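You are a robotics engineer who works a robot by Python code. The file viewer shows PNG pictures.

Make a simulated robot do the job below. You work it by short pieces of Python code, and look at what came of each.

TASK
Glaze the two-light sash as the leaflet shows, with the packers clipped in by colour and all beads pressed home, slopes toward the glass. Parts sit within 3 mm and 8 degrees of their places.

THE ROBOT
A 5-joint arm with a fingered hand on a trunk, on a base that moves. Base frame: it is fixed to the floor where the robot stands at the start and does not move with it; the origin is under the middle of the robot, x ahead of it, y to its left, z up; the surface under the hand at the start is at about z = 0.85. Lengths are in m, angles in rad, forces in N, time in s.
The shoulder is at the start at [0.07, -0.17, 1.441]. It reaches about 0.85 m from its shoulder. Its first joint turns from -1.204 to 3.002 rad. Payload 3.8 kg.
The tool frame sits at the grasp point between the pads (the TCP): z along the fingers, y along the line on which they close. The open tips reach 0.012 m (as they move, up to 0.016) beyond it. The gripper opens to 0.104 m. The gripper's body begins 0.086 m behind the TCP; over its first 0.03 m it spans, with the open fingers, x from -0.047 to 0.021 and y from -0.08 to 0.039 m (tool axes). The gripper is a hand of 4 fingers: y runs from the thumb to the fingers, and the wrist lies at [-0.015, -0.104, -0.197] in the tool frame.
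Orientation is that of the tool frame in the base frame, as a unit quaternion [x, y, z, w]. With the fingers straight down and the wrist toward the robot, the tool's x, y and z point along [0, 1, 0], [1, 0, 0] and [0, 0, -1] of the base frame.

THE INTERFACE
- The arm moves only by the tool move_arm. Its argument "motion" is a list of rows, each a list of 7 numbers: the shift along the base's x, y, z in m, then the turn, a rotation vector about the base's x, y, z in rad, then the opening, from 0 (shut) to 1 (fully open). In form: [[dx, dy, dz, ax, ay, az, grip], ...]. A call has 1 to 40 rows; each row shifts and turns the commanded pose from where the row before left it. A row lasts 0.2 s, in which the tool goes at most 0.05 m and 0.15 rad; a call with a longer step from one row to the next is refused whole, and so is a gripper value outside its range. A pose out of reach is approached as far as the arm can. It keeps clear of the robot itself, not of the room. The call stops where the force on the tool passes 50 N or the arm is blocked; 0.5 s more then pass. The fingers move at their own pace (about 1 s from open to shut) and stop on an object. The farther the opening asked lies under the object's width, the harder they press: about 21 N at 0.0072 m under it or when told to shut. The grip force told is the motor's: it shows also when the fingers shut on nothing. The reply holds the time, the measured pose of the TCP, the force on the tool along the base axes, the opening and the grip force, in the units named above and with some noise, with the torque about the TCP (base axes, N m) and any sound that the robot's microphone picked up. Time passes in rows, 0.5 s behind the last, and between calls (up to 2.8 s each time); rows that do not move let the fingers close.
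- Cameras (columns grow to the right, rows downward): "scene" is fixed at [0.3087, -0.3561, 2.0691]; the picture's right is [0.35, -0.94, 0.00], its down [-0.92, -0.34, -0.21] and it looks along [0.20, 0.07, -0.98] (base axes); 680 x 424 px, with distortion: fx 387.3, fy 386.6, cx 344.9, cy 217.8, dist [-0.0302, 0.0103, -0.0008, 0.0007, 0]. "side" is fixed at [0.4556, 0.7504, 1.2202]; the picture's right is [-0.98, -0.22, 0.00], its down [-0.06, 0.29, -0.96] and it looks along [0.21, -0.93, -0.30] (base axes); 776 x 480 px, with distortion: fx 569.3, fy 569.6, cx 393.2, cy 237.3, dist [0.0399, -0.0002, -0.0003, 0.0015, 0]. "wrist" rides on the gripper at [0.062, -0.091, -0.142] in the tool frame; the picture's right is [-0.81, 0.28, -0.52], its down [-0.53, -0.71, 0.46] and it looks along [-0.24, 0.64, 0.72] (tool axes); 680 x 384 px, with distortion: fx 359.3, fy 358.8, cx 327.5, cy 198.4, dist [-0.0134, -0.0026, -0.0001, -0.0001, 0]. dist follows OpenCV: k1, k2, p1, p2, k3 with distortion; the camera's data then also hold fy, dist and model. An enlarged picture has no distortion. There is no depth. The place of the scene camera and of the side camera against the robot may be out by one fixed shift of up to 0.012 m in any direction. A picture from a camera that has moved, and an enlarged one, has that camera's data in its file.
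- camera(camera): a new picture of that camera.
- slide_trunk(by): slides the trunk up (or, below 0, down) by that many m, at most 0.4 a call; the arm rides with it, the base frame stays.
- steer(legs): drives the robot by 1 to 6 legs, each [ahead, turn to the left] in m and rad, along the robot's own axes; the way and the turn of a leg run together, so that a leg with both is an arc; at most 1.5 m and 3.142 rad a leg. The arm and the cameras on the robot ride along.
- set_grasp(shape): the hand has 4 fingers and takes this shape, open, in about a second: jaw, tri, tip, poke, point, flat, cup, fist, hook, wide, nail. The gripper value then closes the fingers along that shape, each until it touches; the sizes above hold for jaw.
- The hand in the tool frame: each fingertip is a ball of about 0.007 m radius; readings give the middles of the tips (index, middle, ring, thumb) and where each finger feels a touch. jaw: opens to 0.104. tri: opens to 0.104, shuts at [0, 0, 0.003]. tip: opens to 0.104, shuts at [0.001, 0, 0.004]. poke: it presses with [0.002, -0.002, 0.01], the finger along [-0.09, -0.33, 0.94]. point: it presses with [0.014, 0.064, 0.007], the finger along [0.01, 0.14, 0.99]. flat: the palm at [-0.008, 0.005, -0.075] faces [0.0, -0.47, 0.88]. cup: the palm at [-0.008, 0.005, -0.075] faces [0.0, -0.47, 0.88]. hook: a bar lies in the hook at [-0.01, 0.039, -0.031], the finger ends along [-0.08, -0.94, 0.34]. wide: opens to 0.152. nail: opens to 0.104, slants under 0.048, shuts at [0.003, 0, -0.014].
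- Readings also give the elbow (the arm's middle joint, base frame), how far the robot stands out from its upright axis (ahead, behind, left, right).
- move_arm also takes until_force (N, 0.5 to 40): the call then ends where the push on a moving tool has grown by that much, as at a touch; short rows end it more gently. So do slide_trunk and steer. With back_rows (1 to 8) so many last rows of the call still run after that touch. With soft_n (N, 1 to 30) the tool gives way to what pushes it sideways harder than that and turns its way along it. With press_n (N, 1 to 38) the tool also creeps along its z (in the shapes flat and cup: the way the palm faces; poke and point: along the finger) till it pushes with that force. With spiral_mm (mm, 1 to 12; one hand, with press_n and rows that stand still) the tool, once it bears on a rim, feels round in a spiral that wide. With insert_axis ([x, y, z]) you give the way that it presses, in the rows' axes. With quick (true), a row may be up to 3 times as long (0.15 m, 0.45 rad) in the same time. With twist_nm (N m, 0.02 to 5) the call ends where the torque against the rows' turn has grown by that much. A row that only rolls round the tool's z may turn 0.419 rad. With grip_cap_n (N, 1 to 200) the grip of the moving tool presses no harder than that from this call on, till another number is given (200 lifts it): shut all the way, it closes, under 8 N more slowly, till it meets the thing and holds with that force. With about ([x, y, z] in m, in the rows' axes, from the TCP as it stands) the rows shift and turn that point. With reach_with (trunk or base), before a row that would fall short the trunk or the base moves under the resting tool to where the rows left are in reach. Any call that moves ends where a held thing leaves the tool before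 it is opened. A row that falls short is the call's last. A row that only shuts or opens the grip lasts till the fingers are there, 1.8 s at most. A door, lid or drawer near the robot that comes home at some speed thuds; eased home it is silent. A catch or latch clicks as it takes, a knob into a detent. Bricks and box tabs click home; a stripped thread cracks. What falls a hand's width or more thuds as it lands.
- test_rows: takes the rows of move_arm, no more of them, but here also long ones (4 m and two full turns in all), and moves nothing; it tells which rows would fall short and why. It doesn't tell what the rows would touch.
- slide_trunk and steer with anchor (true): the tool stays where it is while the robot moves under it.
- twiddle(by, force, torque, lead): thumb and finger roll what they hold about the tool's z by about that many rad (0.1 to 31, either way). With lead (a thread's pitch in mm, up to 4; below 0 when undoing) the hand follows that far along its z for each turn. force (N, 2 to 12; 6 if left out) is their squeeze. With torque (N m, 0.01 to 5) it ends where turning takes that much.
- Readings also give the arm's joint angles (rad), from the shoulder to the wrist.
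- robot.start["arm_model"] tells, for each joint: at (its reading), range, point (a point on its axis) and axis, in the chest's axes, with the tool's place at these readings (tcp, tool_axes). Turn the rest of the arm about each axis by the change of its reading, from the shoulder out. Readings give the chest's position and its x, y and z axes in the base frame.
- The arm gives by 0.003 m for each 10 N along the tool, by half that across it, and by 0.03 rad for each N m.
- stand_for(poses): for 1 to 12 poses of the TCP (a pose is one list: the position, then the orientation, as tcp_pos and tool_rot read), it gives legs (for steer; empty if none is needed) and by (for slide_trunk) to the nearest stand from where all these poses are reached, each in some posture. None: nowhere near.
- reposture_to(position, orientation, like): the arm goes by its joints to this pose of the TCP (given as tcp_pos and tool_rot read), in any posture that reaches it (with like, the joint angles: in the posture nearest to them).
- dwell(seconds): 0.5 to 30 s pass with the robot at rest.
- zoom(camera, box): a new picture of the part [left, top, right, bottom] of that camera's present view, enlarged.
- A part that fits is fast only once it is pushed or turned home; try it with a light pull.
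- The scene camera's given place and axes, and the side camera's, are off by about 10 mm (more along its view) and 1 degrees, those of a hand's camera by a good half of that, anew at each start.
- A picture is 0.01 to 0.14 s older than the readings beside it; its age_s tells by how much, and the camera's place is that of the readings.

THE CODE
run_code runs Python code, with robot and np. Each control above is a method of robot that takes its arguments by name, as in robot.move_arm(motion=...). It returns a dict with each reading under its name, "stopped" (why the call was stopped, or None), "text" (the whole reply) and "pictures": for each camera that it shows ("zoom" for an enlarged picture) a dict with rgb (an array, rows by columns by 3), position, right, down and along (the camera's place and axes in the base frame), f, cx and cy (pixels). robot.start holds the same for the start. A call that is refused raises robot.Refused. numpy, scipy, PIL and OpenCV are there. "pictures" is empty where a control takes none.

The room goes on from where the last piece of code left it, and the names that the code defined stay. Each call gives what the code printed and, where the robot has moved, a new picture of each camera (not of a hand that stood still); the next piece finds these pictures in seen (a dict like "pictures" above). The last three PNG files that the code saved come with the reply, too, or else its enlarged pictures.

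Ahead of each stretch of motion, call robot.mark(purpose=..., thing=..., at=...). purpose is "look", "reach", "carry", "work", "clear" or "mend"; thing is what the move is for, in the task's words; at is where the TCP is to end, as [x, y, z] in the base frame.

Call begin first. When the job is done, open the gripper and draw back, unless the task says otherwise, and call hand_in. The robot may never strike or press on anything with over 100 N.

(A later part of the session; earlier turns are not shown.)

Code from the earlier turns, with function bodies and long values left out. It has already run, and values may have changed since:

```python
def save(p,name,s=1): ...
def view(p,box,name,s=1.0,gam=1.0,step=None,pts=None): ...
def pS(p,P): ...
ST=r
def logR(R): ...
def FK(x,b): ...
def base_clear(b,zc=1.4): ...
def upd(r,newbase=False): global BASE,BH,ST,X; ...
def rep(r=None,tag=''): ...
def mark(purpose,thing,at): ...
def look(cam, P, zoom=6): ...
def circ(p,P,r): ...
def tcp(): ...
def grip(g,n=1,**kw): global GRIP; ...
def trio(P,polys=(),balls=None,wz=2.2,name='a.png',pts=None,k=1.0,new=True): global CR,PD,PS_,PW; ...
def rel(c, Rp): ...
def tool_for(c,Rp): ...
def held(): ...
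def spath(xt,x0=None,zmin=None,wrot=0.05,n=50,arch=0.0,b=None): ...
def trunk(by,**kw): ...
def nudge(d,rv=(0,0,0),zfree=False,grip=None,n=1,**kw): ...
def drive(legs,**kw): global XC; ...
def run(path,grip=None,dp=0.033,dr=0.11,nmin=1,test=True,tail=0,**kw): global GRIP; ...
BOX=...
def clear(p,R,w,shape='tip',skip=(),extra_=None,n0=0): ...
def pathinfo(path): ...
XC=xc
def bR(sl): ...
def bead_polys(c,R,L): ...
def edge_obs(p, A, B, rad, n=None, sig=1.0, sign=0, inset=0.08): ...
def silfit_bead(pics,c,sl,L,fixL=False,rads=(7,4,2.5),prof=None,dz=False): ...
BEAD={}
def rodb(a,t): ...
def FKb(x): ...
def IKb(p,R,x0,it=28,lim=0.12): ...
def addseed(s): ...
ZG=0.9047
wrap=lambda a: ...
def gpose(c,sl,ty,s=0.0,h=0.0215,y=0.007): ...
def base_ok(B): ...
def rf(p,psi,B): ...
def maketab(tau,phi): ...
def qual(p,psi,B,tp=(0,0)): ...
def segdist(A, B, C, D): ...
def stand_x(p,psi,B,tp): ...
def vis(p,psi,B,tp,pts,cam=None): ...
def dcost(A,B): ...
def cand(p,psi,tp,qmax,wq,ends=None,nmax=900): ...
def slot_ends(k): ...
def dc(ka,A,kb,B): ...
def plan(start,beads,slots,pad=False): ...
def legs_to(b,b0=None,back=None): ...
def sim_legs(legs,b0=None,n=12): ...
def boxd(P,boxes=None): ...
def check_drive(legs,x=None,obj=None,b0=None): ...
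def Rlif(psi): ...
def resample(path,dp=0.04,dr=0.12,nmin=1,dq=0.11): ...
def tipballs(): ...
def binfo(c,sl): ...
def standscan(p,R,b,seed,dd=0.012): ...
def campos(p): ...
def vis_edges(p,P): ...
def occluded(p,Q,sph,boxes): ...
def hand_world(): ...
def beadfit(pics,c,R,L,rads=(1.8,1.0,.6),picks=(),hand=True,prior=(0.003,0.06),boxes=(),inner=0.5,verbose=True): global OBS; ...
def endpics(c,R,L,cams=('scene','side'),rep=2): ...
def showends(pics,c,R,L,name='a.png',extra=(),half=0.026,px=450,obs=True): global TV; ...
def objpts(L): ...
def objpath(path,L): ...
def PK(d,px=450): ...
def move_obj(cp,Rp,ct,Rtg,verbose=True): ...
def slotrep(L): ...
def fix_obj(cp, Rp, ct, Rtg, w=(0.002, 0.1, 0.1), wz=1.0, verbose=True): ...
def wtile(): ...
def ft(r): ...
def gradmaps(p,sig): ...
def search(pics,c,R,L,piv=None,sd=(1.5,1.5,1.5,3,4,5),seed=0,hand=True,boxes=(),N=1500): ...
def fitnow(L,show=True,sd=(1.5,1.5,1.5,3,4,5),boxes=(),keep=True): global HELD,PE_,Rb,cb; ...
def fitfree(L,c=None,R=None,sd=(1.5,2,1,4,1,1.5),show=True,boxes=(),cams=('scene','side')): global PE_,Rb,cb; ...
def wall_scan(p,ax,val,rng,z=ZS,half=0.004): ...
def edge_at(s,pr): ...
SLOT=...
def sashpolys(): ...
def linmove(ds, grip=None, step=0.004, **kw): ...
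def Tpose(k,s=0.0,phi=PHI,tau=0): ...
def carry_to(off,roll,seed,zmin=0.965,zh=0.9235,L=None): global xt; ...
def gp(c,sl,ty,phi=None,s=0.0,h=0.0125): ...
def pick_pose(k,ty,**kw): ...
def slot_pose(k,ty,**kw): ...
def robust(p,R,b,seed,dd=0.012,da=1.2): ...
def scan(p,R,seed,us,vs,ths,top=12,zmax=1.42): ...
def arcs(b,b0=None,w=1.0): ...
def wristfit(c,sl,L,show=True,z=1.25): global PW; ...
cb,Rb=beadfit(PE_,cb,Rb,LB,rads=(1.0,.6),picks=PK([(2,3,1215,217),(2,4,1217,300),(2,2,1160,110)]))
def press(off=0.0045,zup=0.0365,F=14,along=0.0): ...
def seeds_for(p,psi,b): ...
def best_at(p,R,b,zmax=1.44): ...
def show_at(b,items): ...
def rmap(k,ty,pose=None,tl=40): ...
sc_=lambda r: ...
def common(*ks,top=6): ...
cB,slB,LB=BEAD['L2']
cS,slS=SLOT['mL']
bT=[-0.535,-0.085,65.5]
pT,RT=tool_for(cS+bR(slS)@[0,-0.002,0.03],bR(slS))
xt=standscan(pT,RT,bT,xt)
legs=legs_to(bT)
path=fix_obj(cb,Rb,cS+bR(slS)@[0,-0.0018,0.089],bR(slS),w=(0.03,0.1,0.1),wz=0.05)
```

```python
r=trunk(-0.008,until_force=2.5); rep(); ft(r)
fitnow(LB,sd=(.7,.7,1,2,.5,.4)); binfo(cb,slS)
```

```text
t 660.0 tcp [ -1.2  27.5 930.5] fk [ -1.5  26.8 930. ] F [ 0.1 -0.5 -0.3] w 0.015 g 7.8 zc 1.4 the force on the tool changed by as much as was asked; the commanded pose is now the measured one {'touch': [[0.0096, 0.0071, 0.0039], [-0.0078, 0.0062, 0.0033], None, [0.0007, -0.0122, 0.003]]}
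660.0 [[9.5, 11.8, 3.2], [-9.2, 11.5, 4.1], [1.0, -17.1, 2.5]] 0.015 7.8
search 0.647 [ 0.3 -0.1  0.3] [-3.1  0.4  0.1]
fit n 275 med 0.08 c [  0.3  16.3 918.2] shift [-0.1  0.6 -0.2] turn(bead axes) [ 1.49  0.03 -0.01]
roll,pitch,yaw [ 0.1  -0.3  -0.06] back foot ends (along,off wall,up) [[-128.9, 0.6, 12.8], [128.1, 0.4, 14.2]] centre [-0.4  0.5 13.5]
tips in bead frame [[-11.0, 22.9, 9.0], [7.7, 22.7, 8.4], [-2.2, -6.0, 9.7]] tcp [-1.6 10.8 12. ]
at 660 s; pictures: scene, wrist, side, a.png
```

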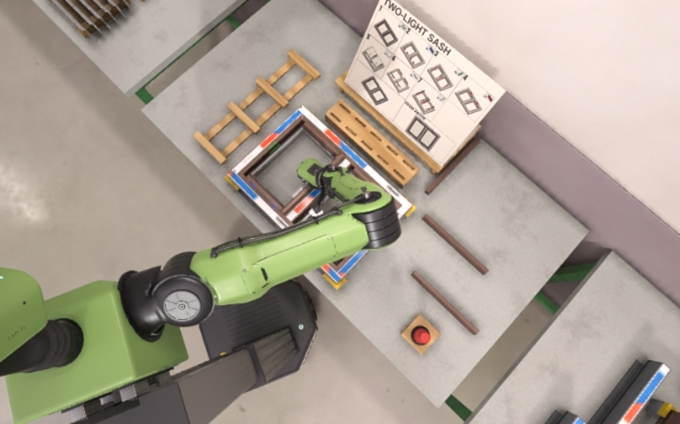

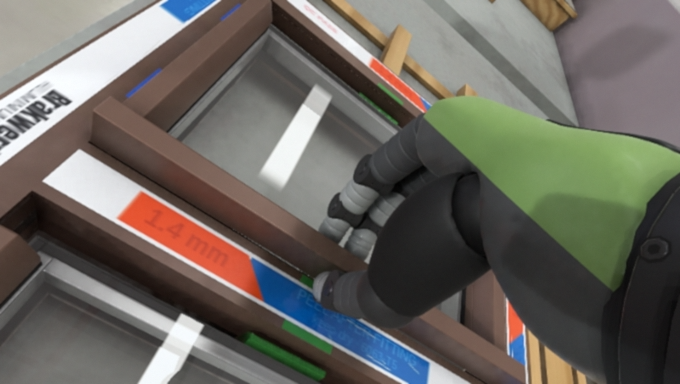

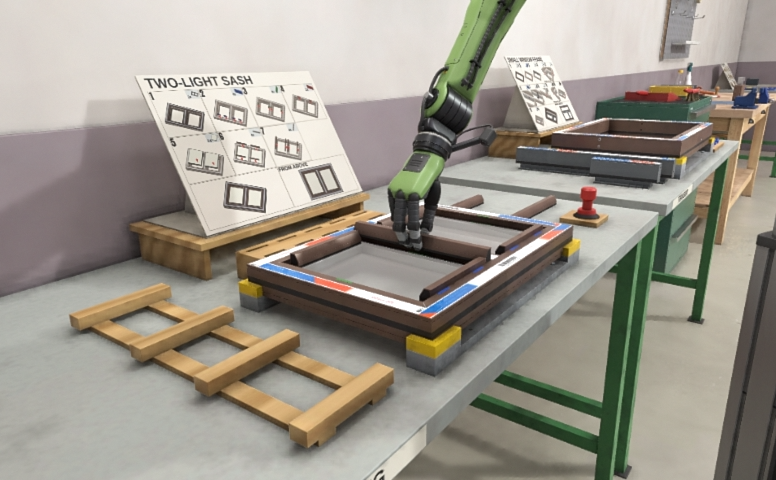

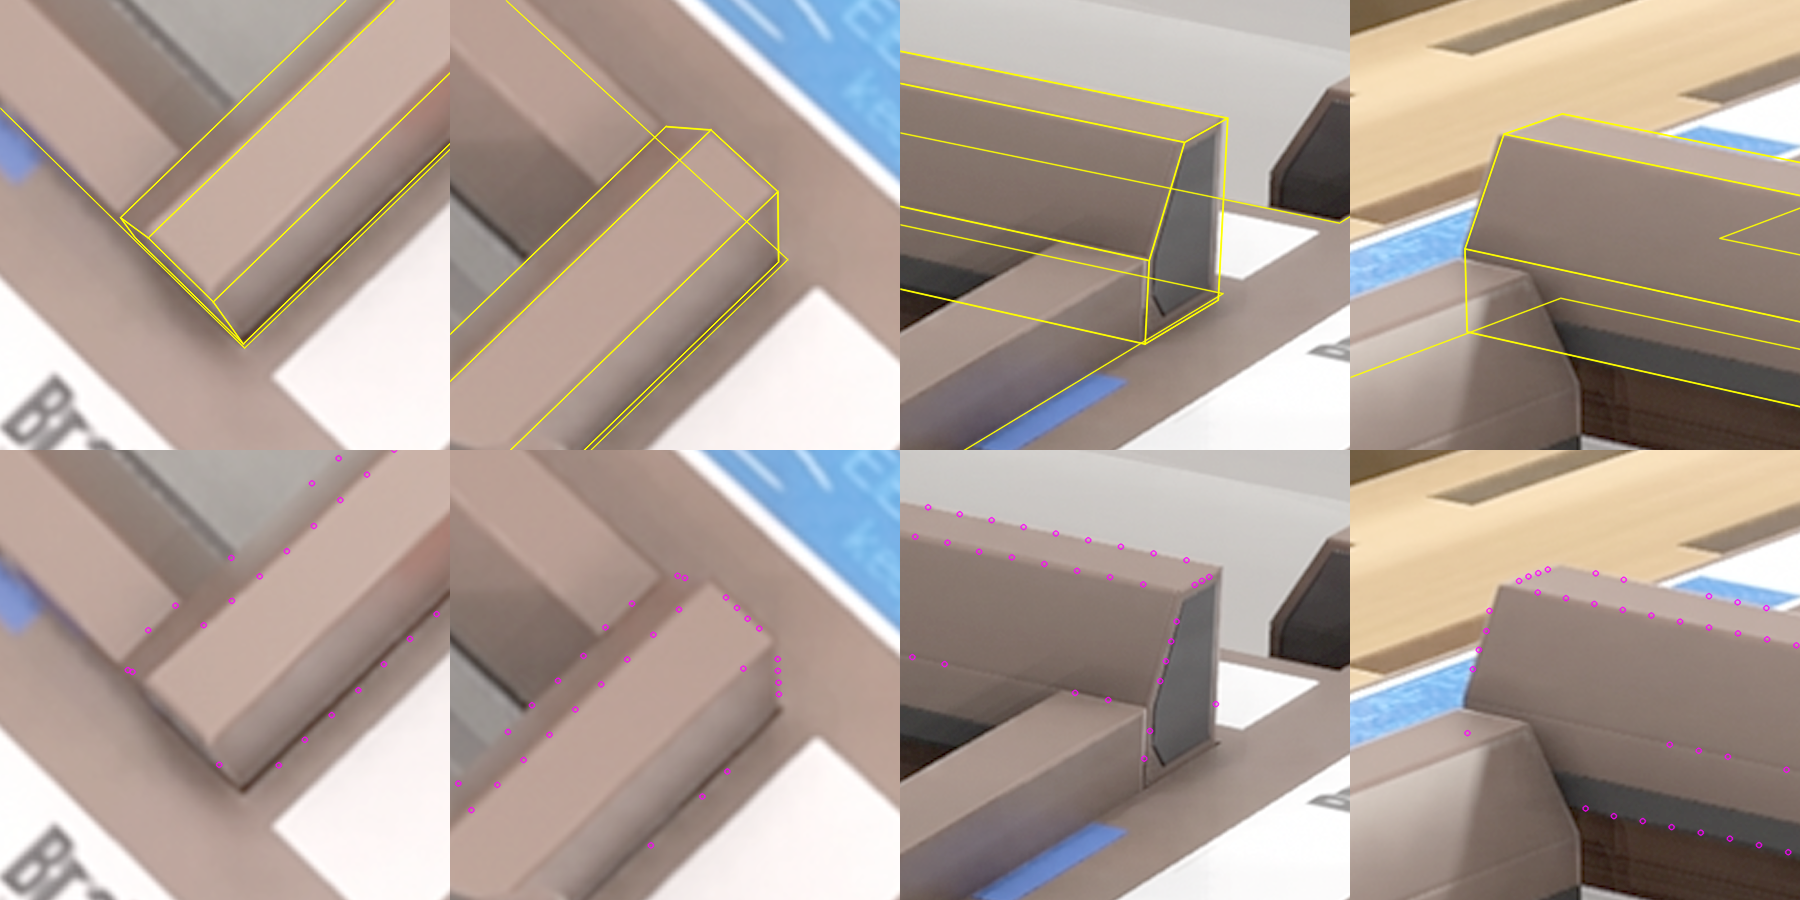

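```python
def corner(P,cams=(('wrist',6),('side',6),('scene',6)),half=0.014,px=600,name='a.png',rep_=3):
    ims=[]
    for cam,z in cams:
        ps=[look(cam,P,z) for _ in range(rep_)]; p=dict(ps[0],rgb=np.mean([a['rgb'] for a in ps],0).astype(np.uint8))
        u,v=pS(p,P)[0]; s=px/(2*half*1000*circ(p,P,.001)[1]); h=px/2/s; bx=[int(u-h),int(v-h),int(u+h)+2,int(v+h)+2]
        im=view(p,bx,None,s,.55,None,None)[:px,:px]; o=np.zeros((px,px,3),np.uint8); o[:im.shape[0],:im.shape[1]]=im; ims.append(o)
    return np.hstack(ims)
def corners(L=0.257):
    save(np.vstack([corner(cS+bR(slS)@[s*L/2,0.005,0.0135]) for s in(-1,1)]),'a.png')
corners()
```

```text
at 660 s; pictures: a.png
```

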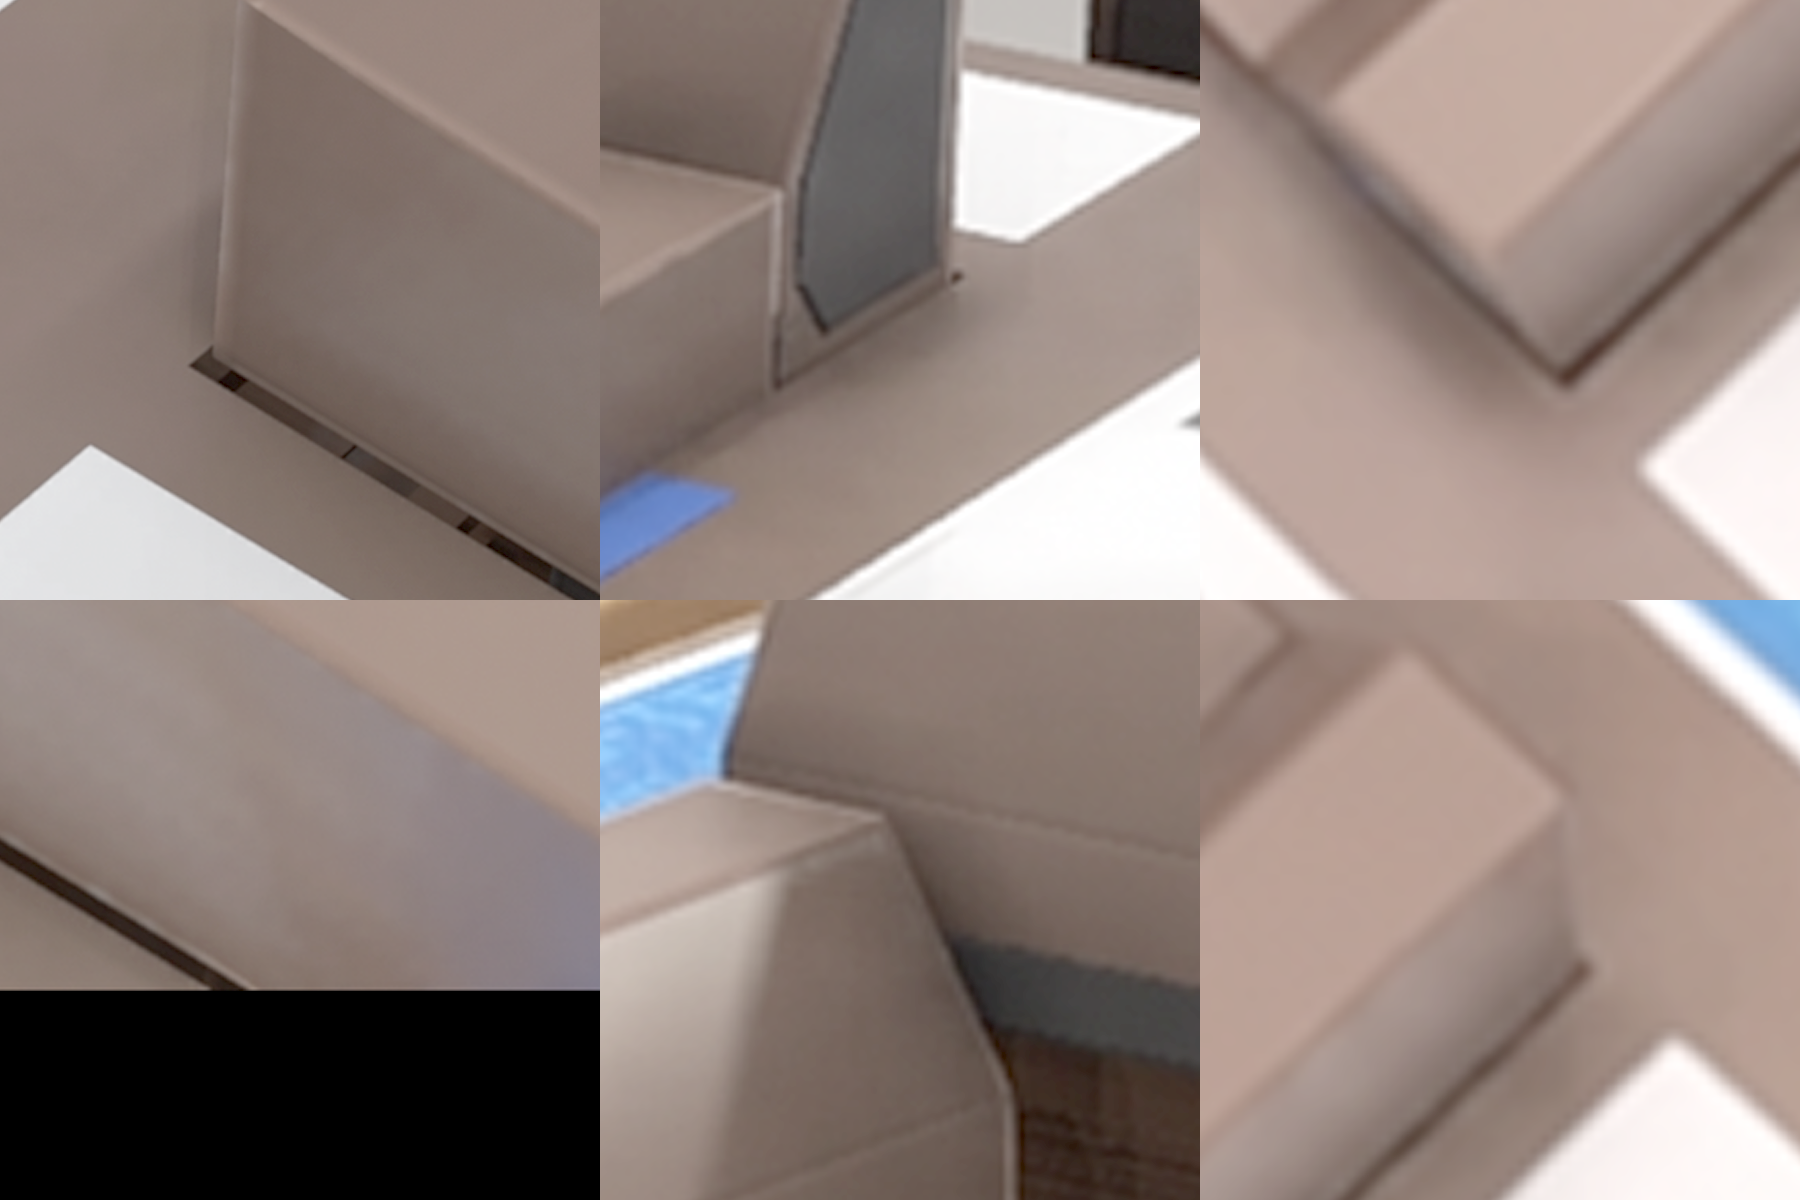

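```python
r=grip(0.23); rep(); ft(r)
fitfree(LB,c=cS+bR(slS)@[0,0.0005,0.001],sd=(.7,.7,3,3,1,.4)); binfo(cS,slS)
```

```text
t 661.4 tcp [ -2.7  27.1 931.5] fk [ -1.4  27.2 931.7] F [ 0.4 -1.   0.1] w 0.0235 g 0.1 zc 1.4015  
661.4 [[8.6, 17.6, 4.8], [-8.6, 18.6, 3.8], [1.0, -19.5, 3.2]] 0.0235 0.1
search 0.721 [-0.7 -0.3 -0.5] [ 0.4  0.1 -0. ]
fit n 271 med 0.07 c [ -0.5  15.8 905.2] shift [-0.4 -0.3  0. ] turn(bead axes) [-0.13 -0.12  0.01]
roll,pitch,yaw [ 0.28 -0.05 -0.03] back foot ends (along,off wall,up) [[-129.7, 0.0, 0.4], [127.3, -0.1, 0.6]] centre [-1.2 -0.   0.5]
tips in bead frame [[-12.0, 28.9, 21.9], [5.1, 30.0, 23.2], [-4.2, -8.2, 23.5]] tcp [-2.7 11.4 26.9]
at 661 s; pictures: scene, wrist, side, a.png
```

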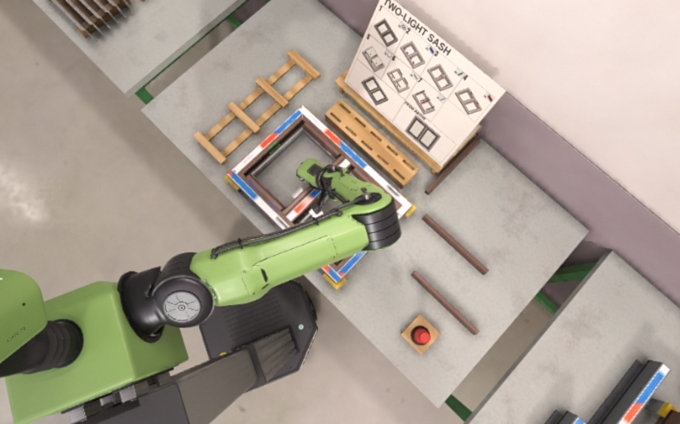

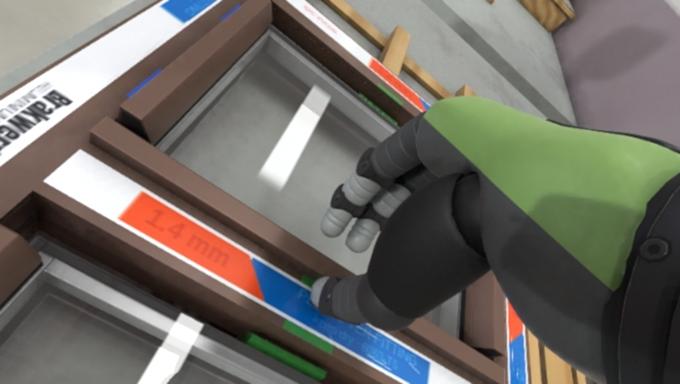

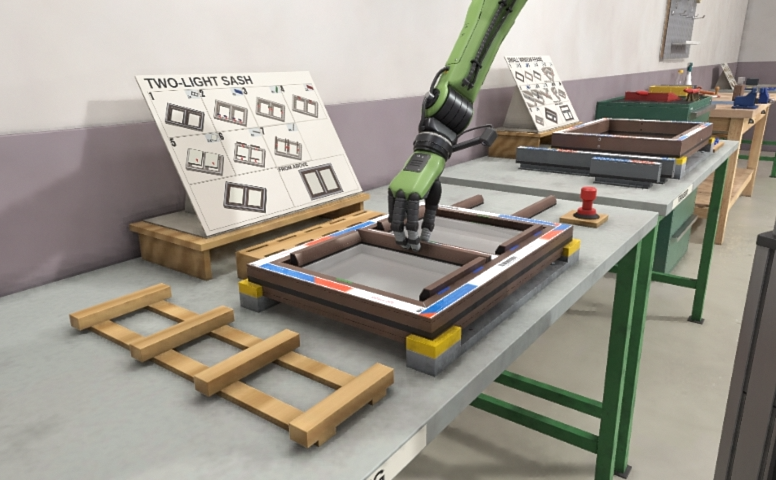

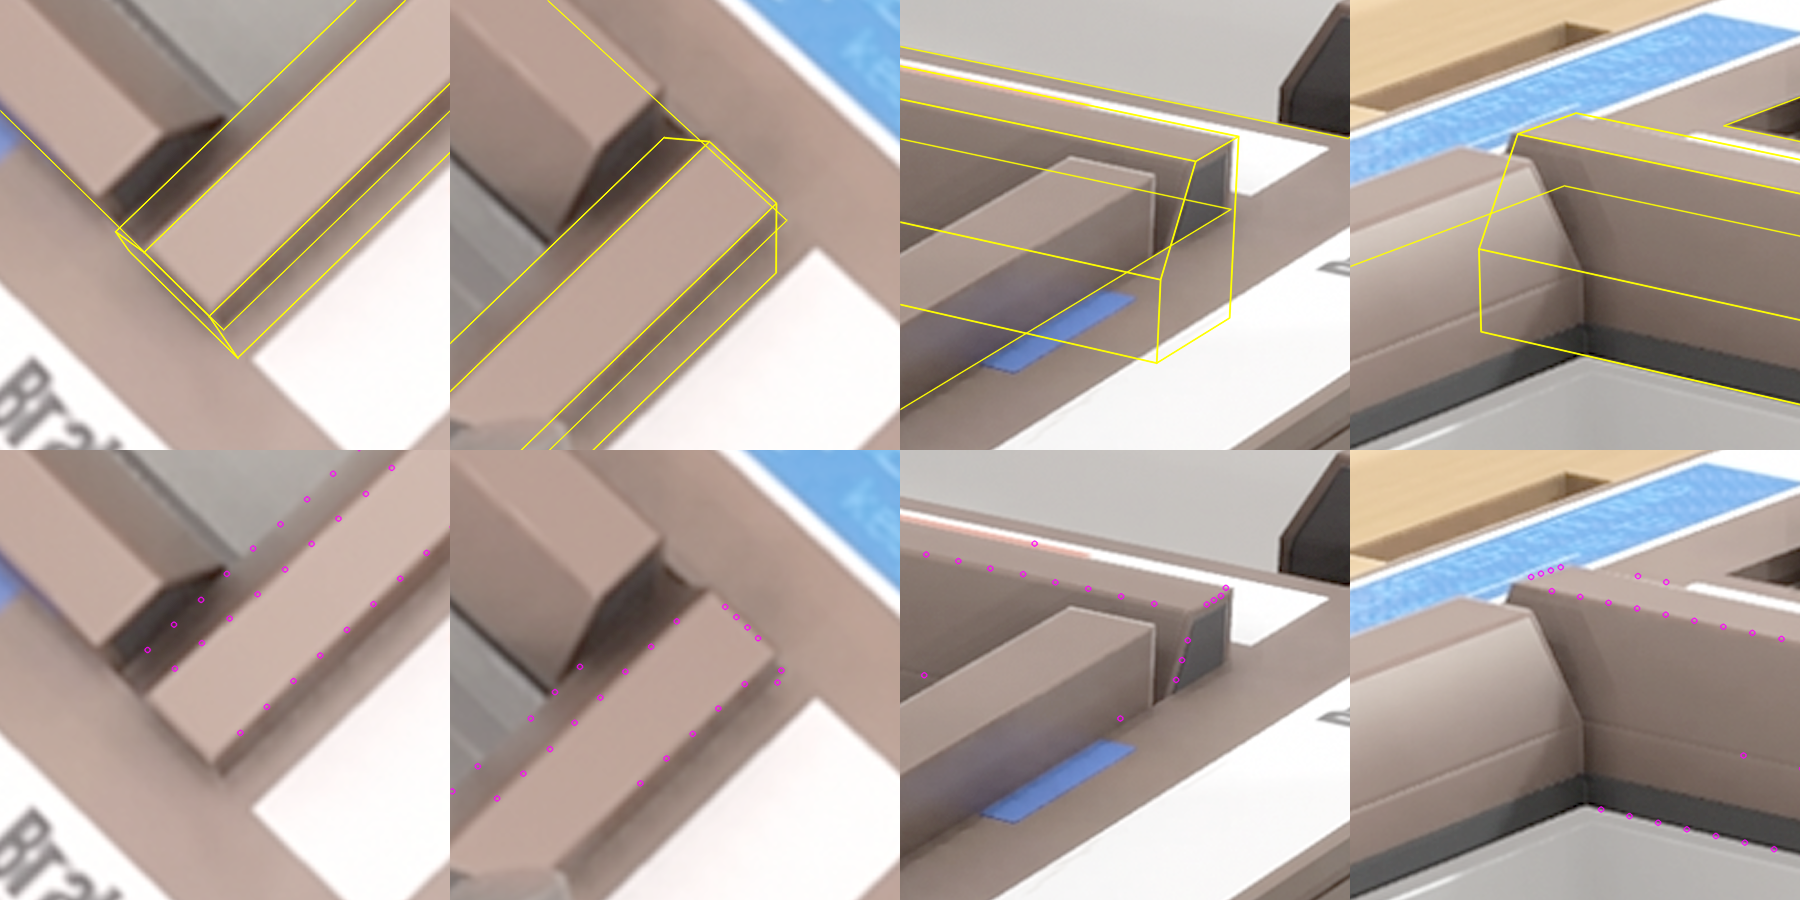

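```python
r=press(off=0.0055,along=-0.001); fitfree(LB,c=cS+bR(slS)@[0,0.0005,0.001],sd=(.7,.7,1,2,.3,.3))
```

```text
lean change [ 0.2  6.2 -3.3]
   band -4.5..2.5 mm
tips in bead frame [[-9.7, 6.4, 31.1], [6.0, 10.7, 29.5], [-0.0, -1.1, 32.0]] tcp [-0.1  4.9 34.9]
   >> heard: snap
 t 665.2 tcp [  0.4  25.5 938.3] fk [  1.   25.4 939.2] F [1.2 2.7 5.1] w 0.0 g 4.7 zc 1.3974 the force on the tool changed by as much as was asked; the commanded pose is now the measured one {'touch': [None, [-0.0055, 0.0, 0.0087], None, None], 'heard': 'snap'}
tips in bead frame [[-9.0, 7.2, 31.9], [8.1, 13.7, 29.6], [0.6, 2.5, 31.8]] tcp [-0.   9.7 34. ]
search 0.732 [-0.2 -0.2 -0.1] [ 1.3 -0.2  0. ]
fit n 311 med 0.1 c [  0.4  15.5 905.8] shift [-0.1 -0.5  0.3] turn(bead axes) [-1.46  0.17  0.09]
roll,pitch,yaw [-0.11 -0.02  0.1 ] back foot ends (along,off wall,up) [[-128.8, -0.5, 1.1], [128.2, -0.0, 1.2]] centre [-0.3 -0.3  1.1]
at 665 s; pictures: scene, wrist, side, a.png
```

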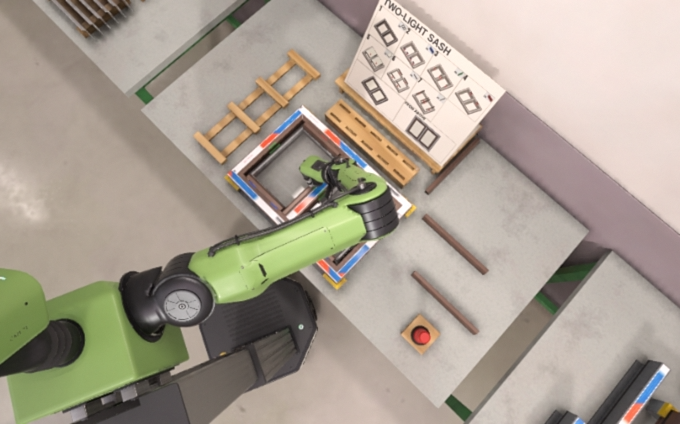

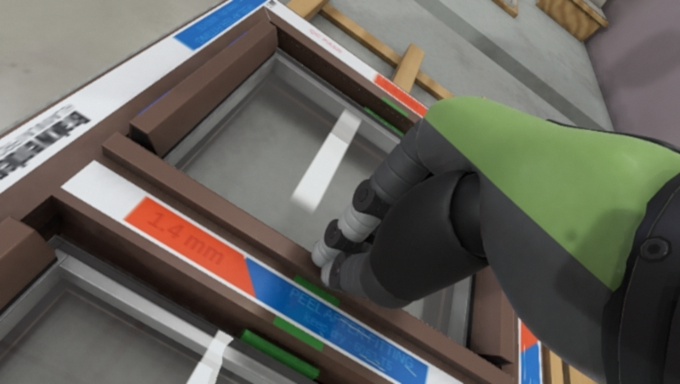

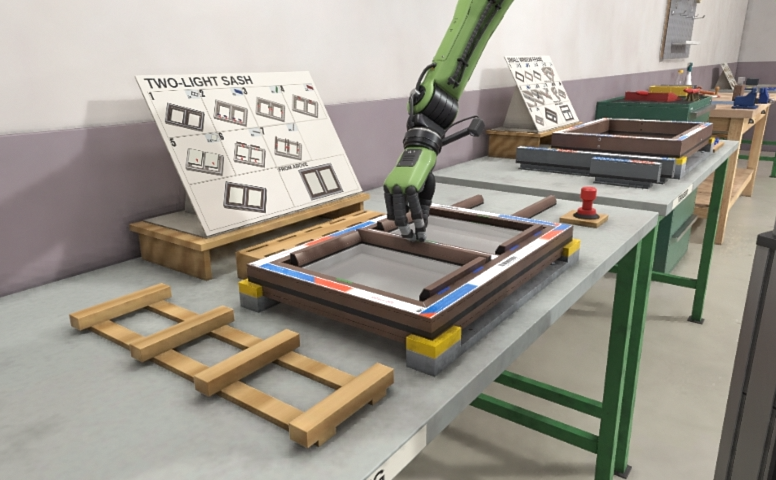

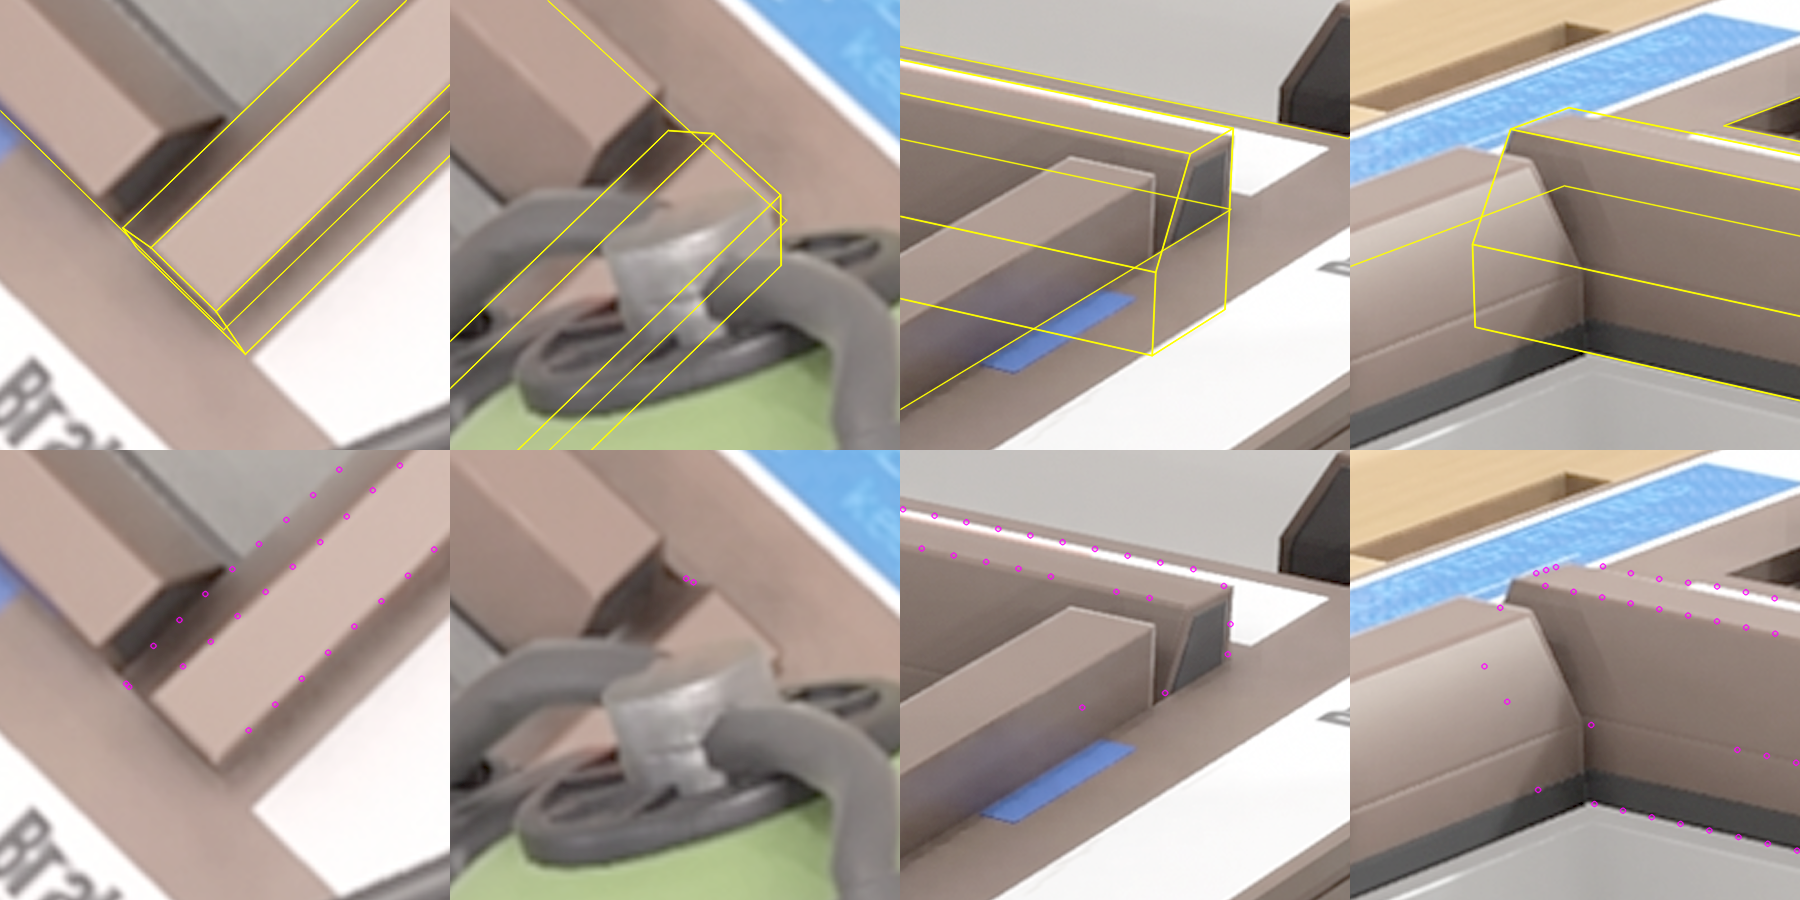

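```python
BOX['b_mL']=np.array([[-0.129,0.015,0.9],[0.130,0.035,0.928]])
cB,slB,LB=BEAD['L3']; p,R=pick_pose('L3','T'); xt=standscan(p,R,[BASE[0],BASE[1],np.degrees(BASE[2])],[-0.78,1.02,0.43,0.39,1.9,1.37])
x0=XC.copy(); x0[5]=1.435
path=spath(xt,x0,zmin=0.96); print(pathinfo(path)); print(np.array([np.r_[FK(x,BASE)[0],np.degrees(np.arccos(-FK(x,BASE)[1][2,2]))] for x in path[::5]]).round(3))
print(clear(p,R,0.037,'jaw',skip=('table',)))
standscan(*slot_pose('sL','T'),[BASE[0],BASE[1],np.degrees(BASE[2])],[-0.8,2.01,1.88,-0.01,1.69,1.26]); print(base_clear(BASE,1.24))
```

```text
[-0.538 -0.084 66.118] [-0.81  1.04  0.44  0.39  1.95  1.36] [(1.357, 1.7), (1.374, 1.6), (1.339, 1.7), (1.346, 1.8), (1.366, 1.6)]
{'zmin': 0.941, 'zmax': 0.977, 'end': [180.8, -414.1, 940.8], 'clear': 0.142, 'tilt': 15.4, 'jump': 0.034}
[[ 0.001  0.025  0.977  5.172]
 [ 0.023 -0.019  0.964  9.266]
 [ 0.052 -0.061  0.96  11.791]
 [ 0.079 -0.105  0.96  13.638]
 [ 0.1   -0.151  0.96  14.981]
 [ 0.117 -0.2    0.96  15.433]
 [ 0.132 -0.248  0.961 14.55 ]
 [ 0.15  -0.296  0.963 11.995]
 [ 0.169 -0.342  0.965  7.649]
 [ 0.183 -0.386  0.96   1.964]]
[('right', (117.8, 50)), ('far', (127.5, 50)), ('lifter', (155.6, 49))]
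[-0.538 -0.084 66.118] [-0.8   2.01  1.82  0.03  1.69  1.26] [(1.258, 1.1), (1.26, 1.1), (1.255, 1.1), (1.271, 1.1), (1.245, 1.2)]
0.17973103325786235
at 665 s; pictures: none, as the robot has not moved
```

```python
mark('clear','long bead',tcp()+[0,0,0.045]); trunk(1.443-X[5]); rep()
mark('reach','long bead',p); path=spath(xt,XC,zmin=0.968); print(pathinfo(path))
r=run(path,grip=0.36); rep(); trunk(0.8875-tcp()[2]); rep(); binfo(cB,slB)
xw=wristfit(cB,slB,LB,z=1.0)
trio(tcp()-[0,0,0.012],bead_polys(cB,bR(slB),LB),k=1.5,name='b.png')
```

```text
t 666.4 tcp [  1.9  22.6 983.6] fk [  0.7  23.2 983.4] F [ 0.8 -0.5 -0.2] w 0.0 g 12.1 zc 1.4429  
{'zmin': 0.949, 'zmax': 0.984, 'end': [180.9, -414.2, 948.8], 'clear': 0.145, 'tilt': 15.4, 'jump': 0.034}
   band -2.5..-0.5 mm
 t 670.4 tcp [ 178.9 -415.4  946.2] fk [ 178.9 -415.9  947. ] F [-0.8 -0.8  0.2] w 0.0373 g 0.1 zc 1.4437  
 t 671.7 tcp [ 179.4 -416.5  888.9] fk [ 179.9 -415.9  889.8] F [1.  0.7 0.3] w 0.0373 g 0.1 zc 1.3857  
tips in bead frame [[7.0, -15.5, 36.3], [-11.2, -15.8, 35.7], [-2.5, 36.9, 35.1]] tcp [-2.1 10.2 39.3]
wrist fit along,across [-1.2 -0.4] yaw 0.16
at 672 s; pictures: scene, wrist, side, a.png, b.png
```

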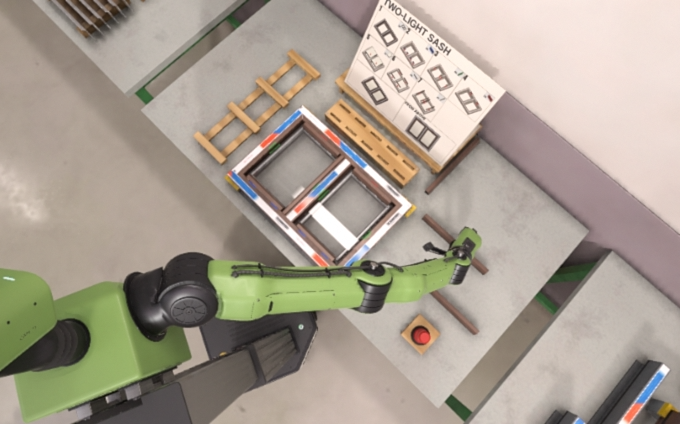

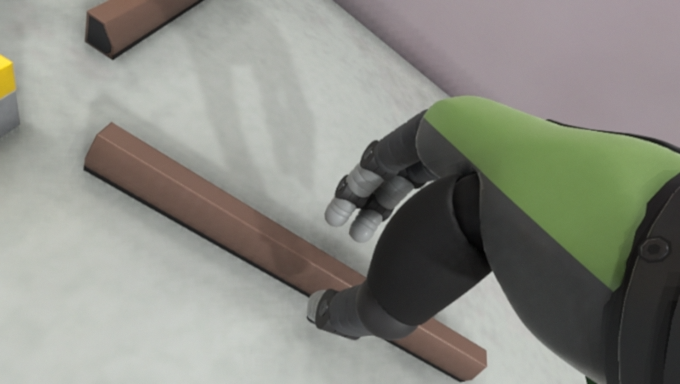

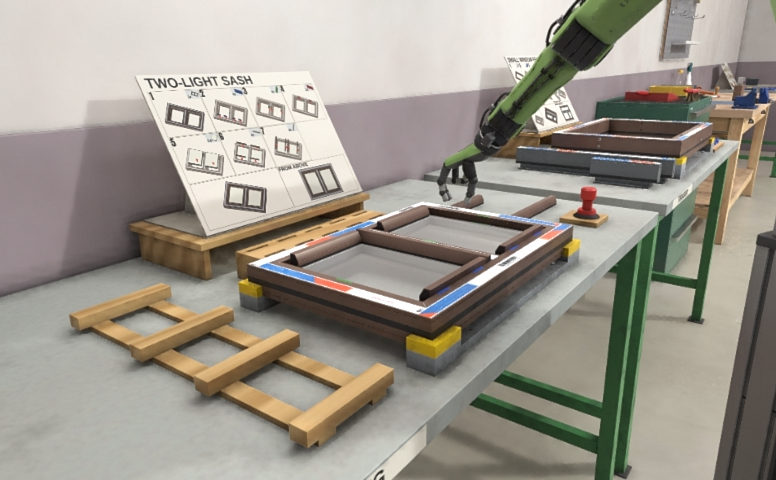

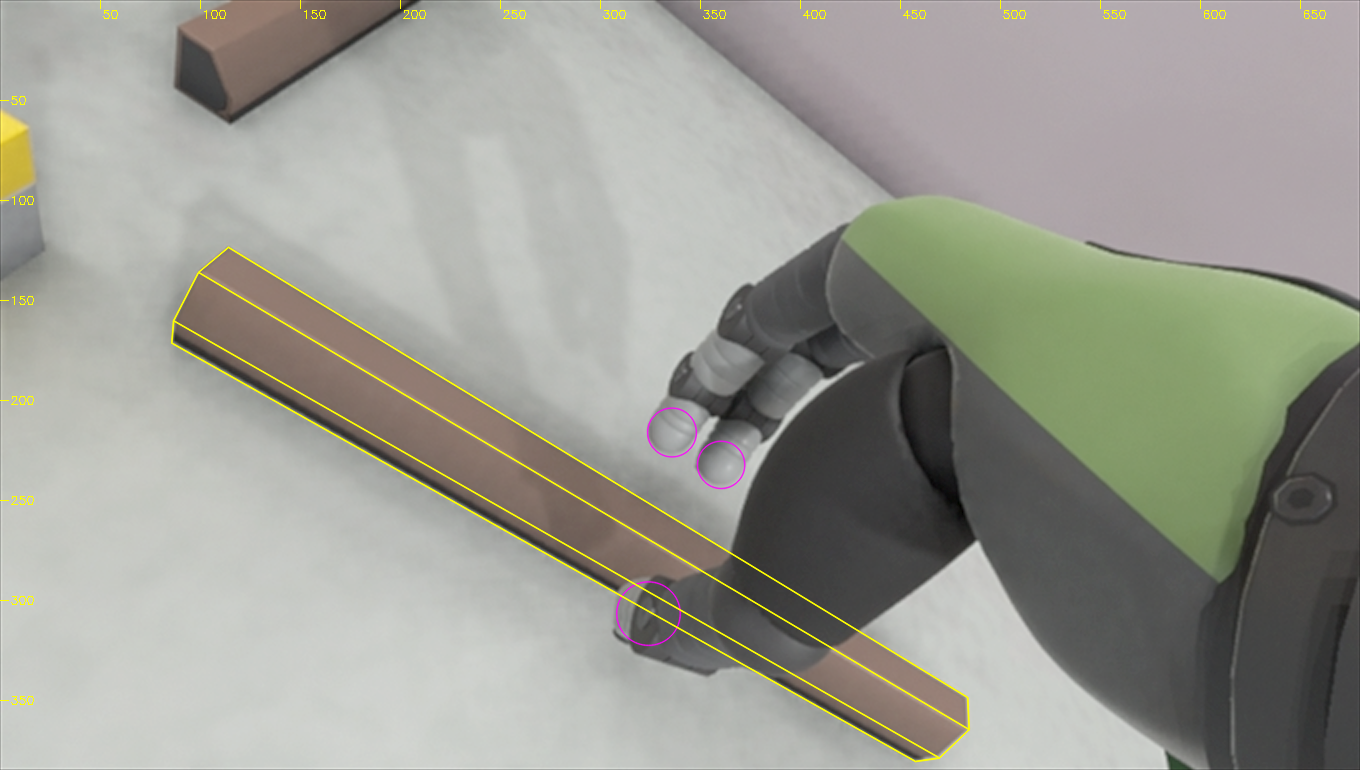

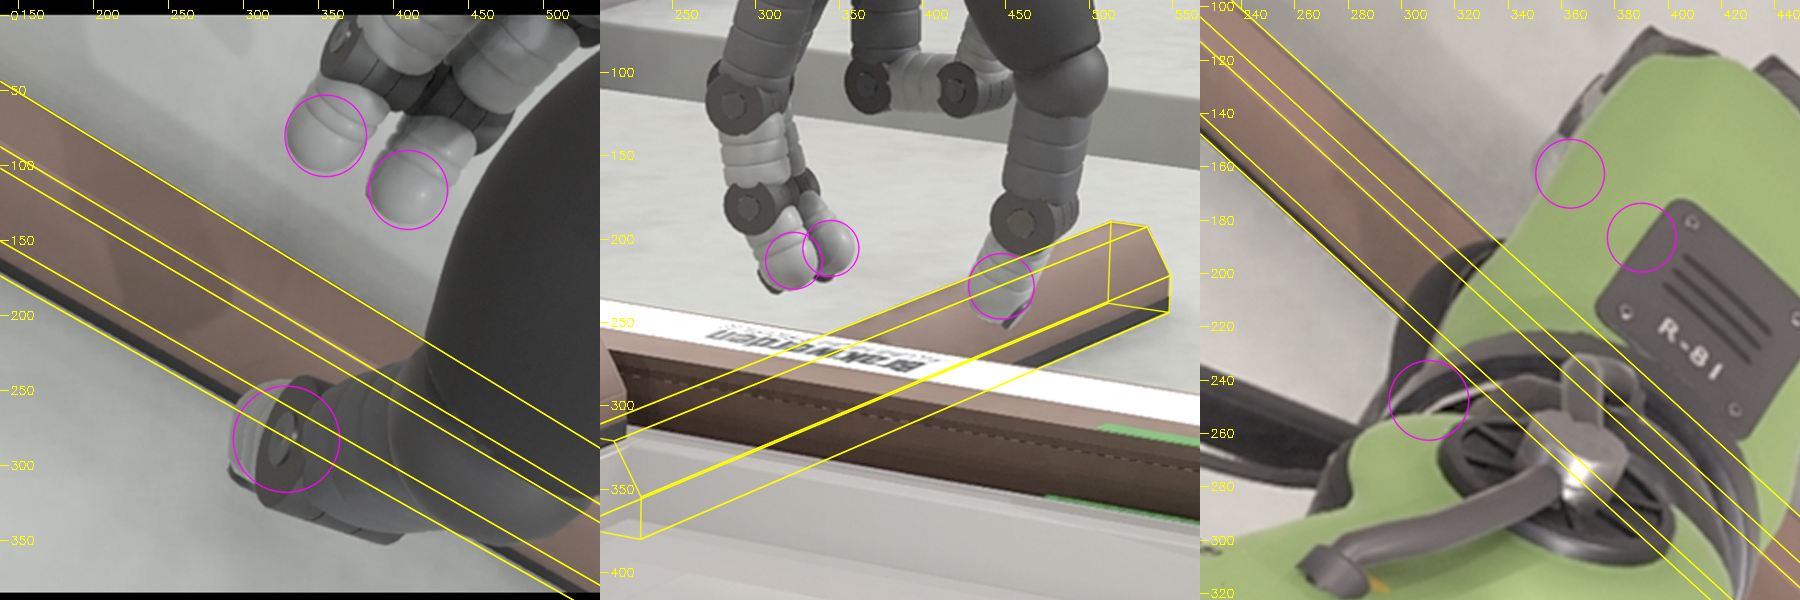

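```python
nudge(bR(slB)@np.array([0.001,-0.0028,0]),zfree=True); rep()
r=trunk(0.8600-tcp()[2],until_force=3); rep(); binfo(cB,slB); ft(r)
```

```text
t 672.3 tcp [ 182.2 -415.6  889.8] fk [ 182.2 -415.2  890.1] F [ 0.2 -0.2  0.3] w 0.0373 g 0.1 zc 1.3822  
 t 674.7 tcp [ 182.2 -415.5  863.2] fk [ 182.7 -414.9  863.4] F [-0.7 -0.5  0.5] w 0.0375 g 0.1 zc 1.354 the force on the tool changed by as much as was asked; the commanded pose is now the measured one {'touch': [None, None, None, [0.0043, -0.0296, 0.0117]]}
tips in bead frame [[8.0, -18.3, 10.5], [-10.2, -18.6, 10.0], [-1.4, 34.1, 9.5]] tcp [-1.1  7.4 13.3]
674.7 [[9.4, 25.8, 3.8], [-8.8, 26.1, 4.3], [-0.1, -26.6, 2.6]] 0.0375 0.1
at 675 s; pictures: scene, wrist, side
```

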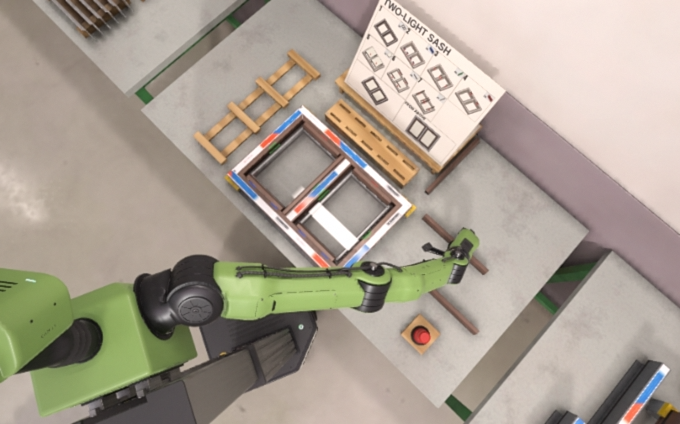

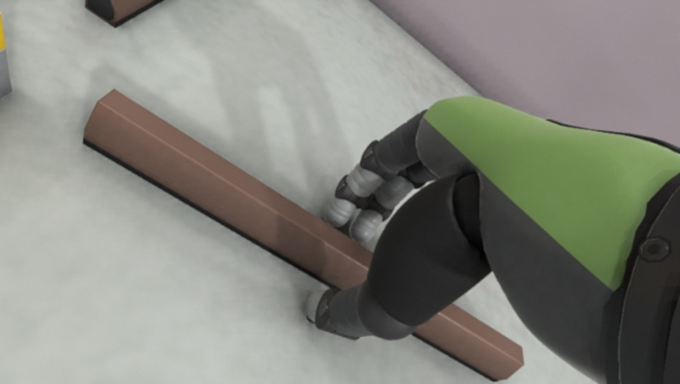

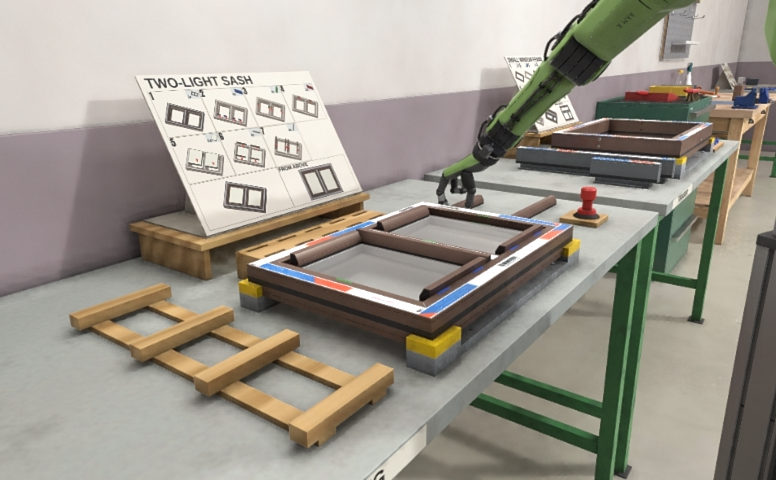

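```python
r=grip(0,n=5,grip_cap_n=8); rep(); ft(r); binfo(cB,slB)
HELD=rel(cB,bR(slB)); cS,slS=SLOT['sL']
pT,RT=tool_for(cS+bR(slS)@[0,-0.002,0.014],bR(slS)); mark('carry','long bead',pT)
trunk(0.085); rep(); ft(ST)
fitnow(LB,sd=(1.5,1.5,1.5,4,2,2)); print(np.degrees(logR(bR(slB).T@Rb)).round(2))
```

```text
t 676.8 tcp [ 182.4 -415.5  863.1] fk [ 182.3 -415.1  863.1] F [-0.2  0.   0.4] w 0.0107 g 7.7 zc 1.3543  {'touch': [[0.0095, 0.0056, 0.0053], [-0.0073, 0.0058, 0.0042], None, [-0.0003, -0.0115, 0.0032]]}
676.8 [[10.3, 10.0, 5.2], [-8.1, 11.3, 3.4], [0.9, -17.2, 3.4]] 0.0107 7.7
tips in bead frame [[8.9, -2.8, 8.4], [-9.5, -4.0, 10.2], [-0.4, 24.4, 8.9]] tcp [-1.2  7.5 13.1]
 t 678.4 tcp [ 183.4 -414.1  948.3] fk [ 182.7 -413.8  948.3] F [ 0.9 -0.  -1.1] w 0.0092 g 8.2 zc 1.4401  {'touch': [[0.0096, 0.0045, 0.0052], [-0.0084, 0.0057, 0.0045], None, [-0.0006, -0.0121, 0.0045]]}
678.4 [[10.3, 10.0, 5.2], [-8.1, 11.3, 3.4], [0.9, -17.2, 3.4]] 0.0092 8.2
search 0.885 [-0.1  2.4 -0.5] [0.1 0.6 3.3]
fit n 534 med 0.08 c [ 188.4 -413.1  934.4] shift [ 0.4 -0.4 -0.2] turn(bead axes) [-0.16  0.02  0.05]
roll,pitch,yaw [  0.43   0.58 -86.62] back foot ends (along,off wall,up) [[-195.3, 746.6, 31.2], [-180.1, 489.8, 28.3]] centre [-187.7  618.2   29.7]
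[-0.09  0.65  3.34]
at 678 s; pictures: scene, wrist, side, a.png
```

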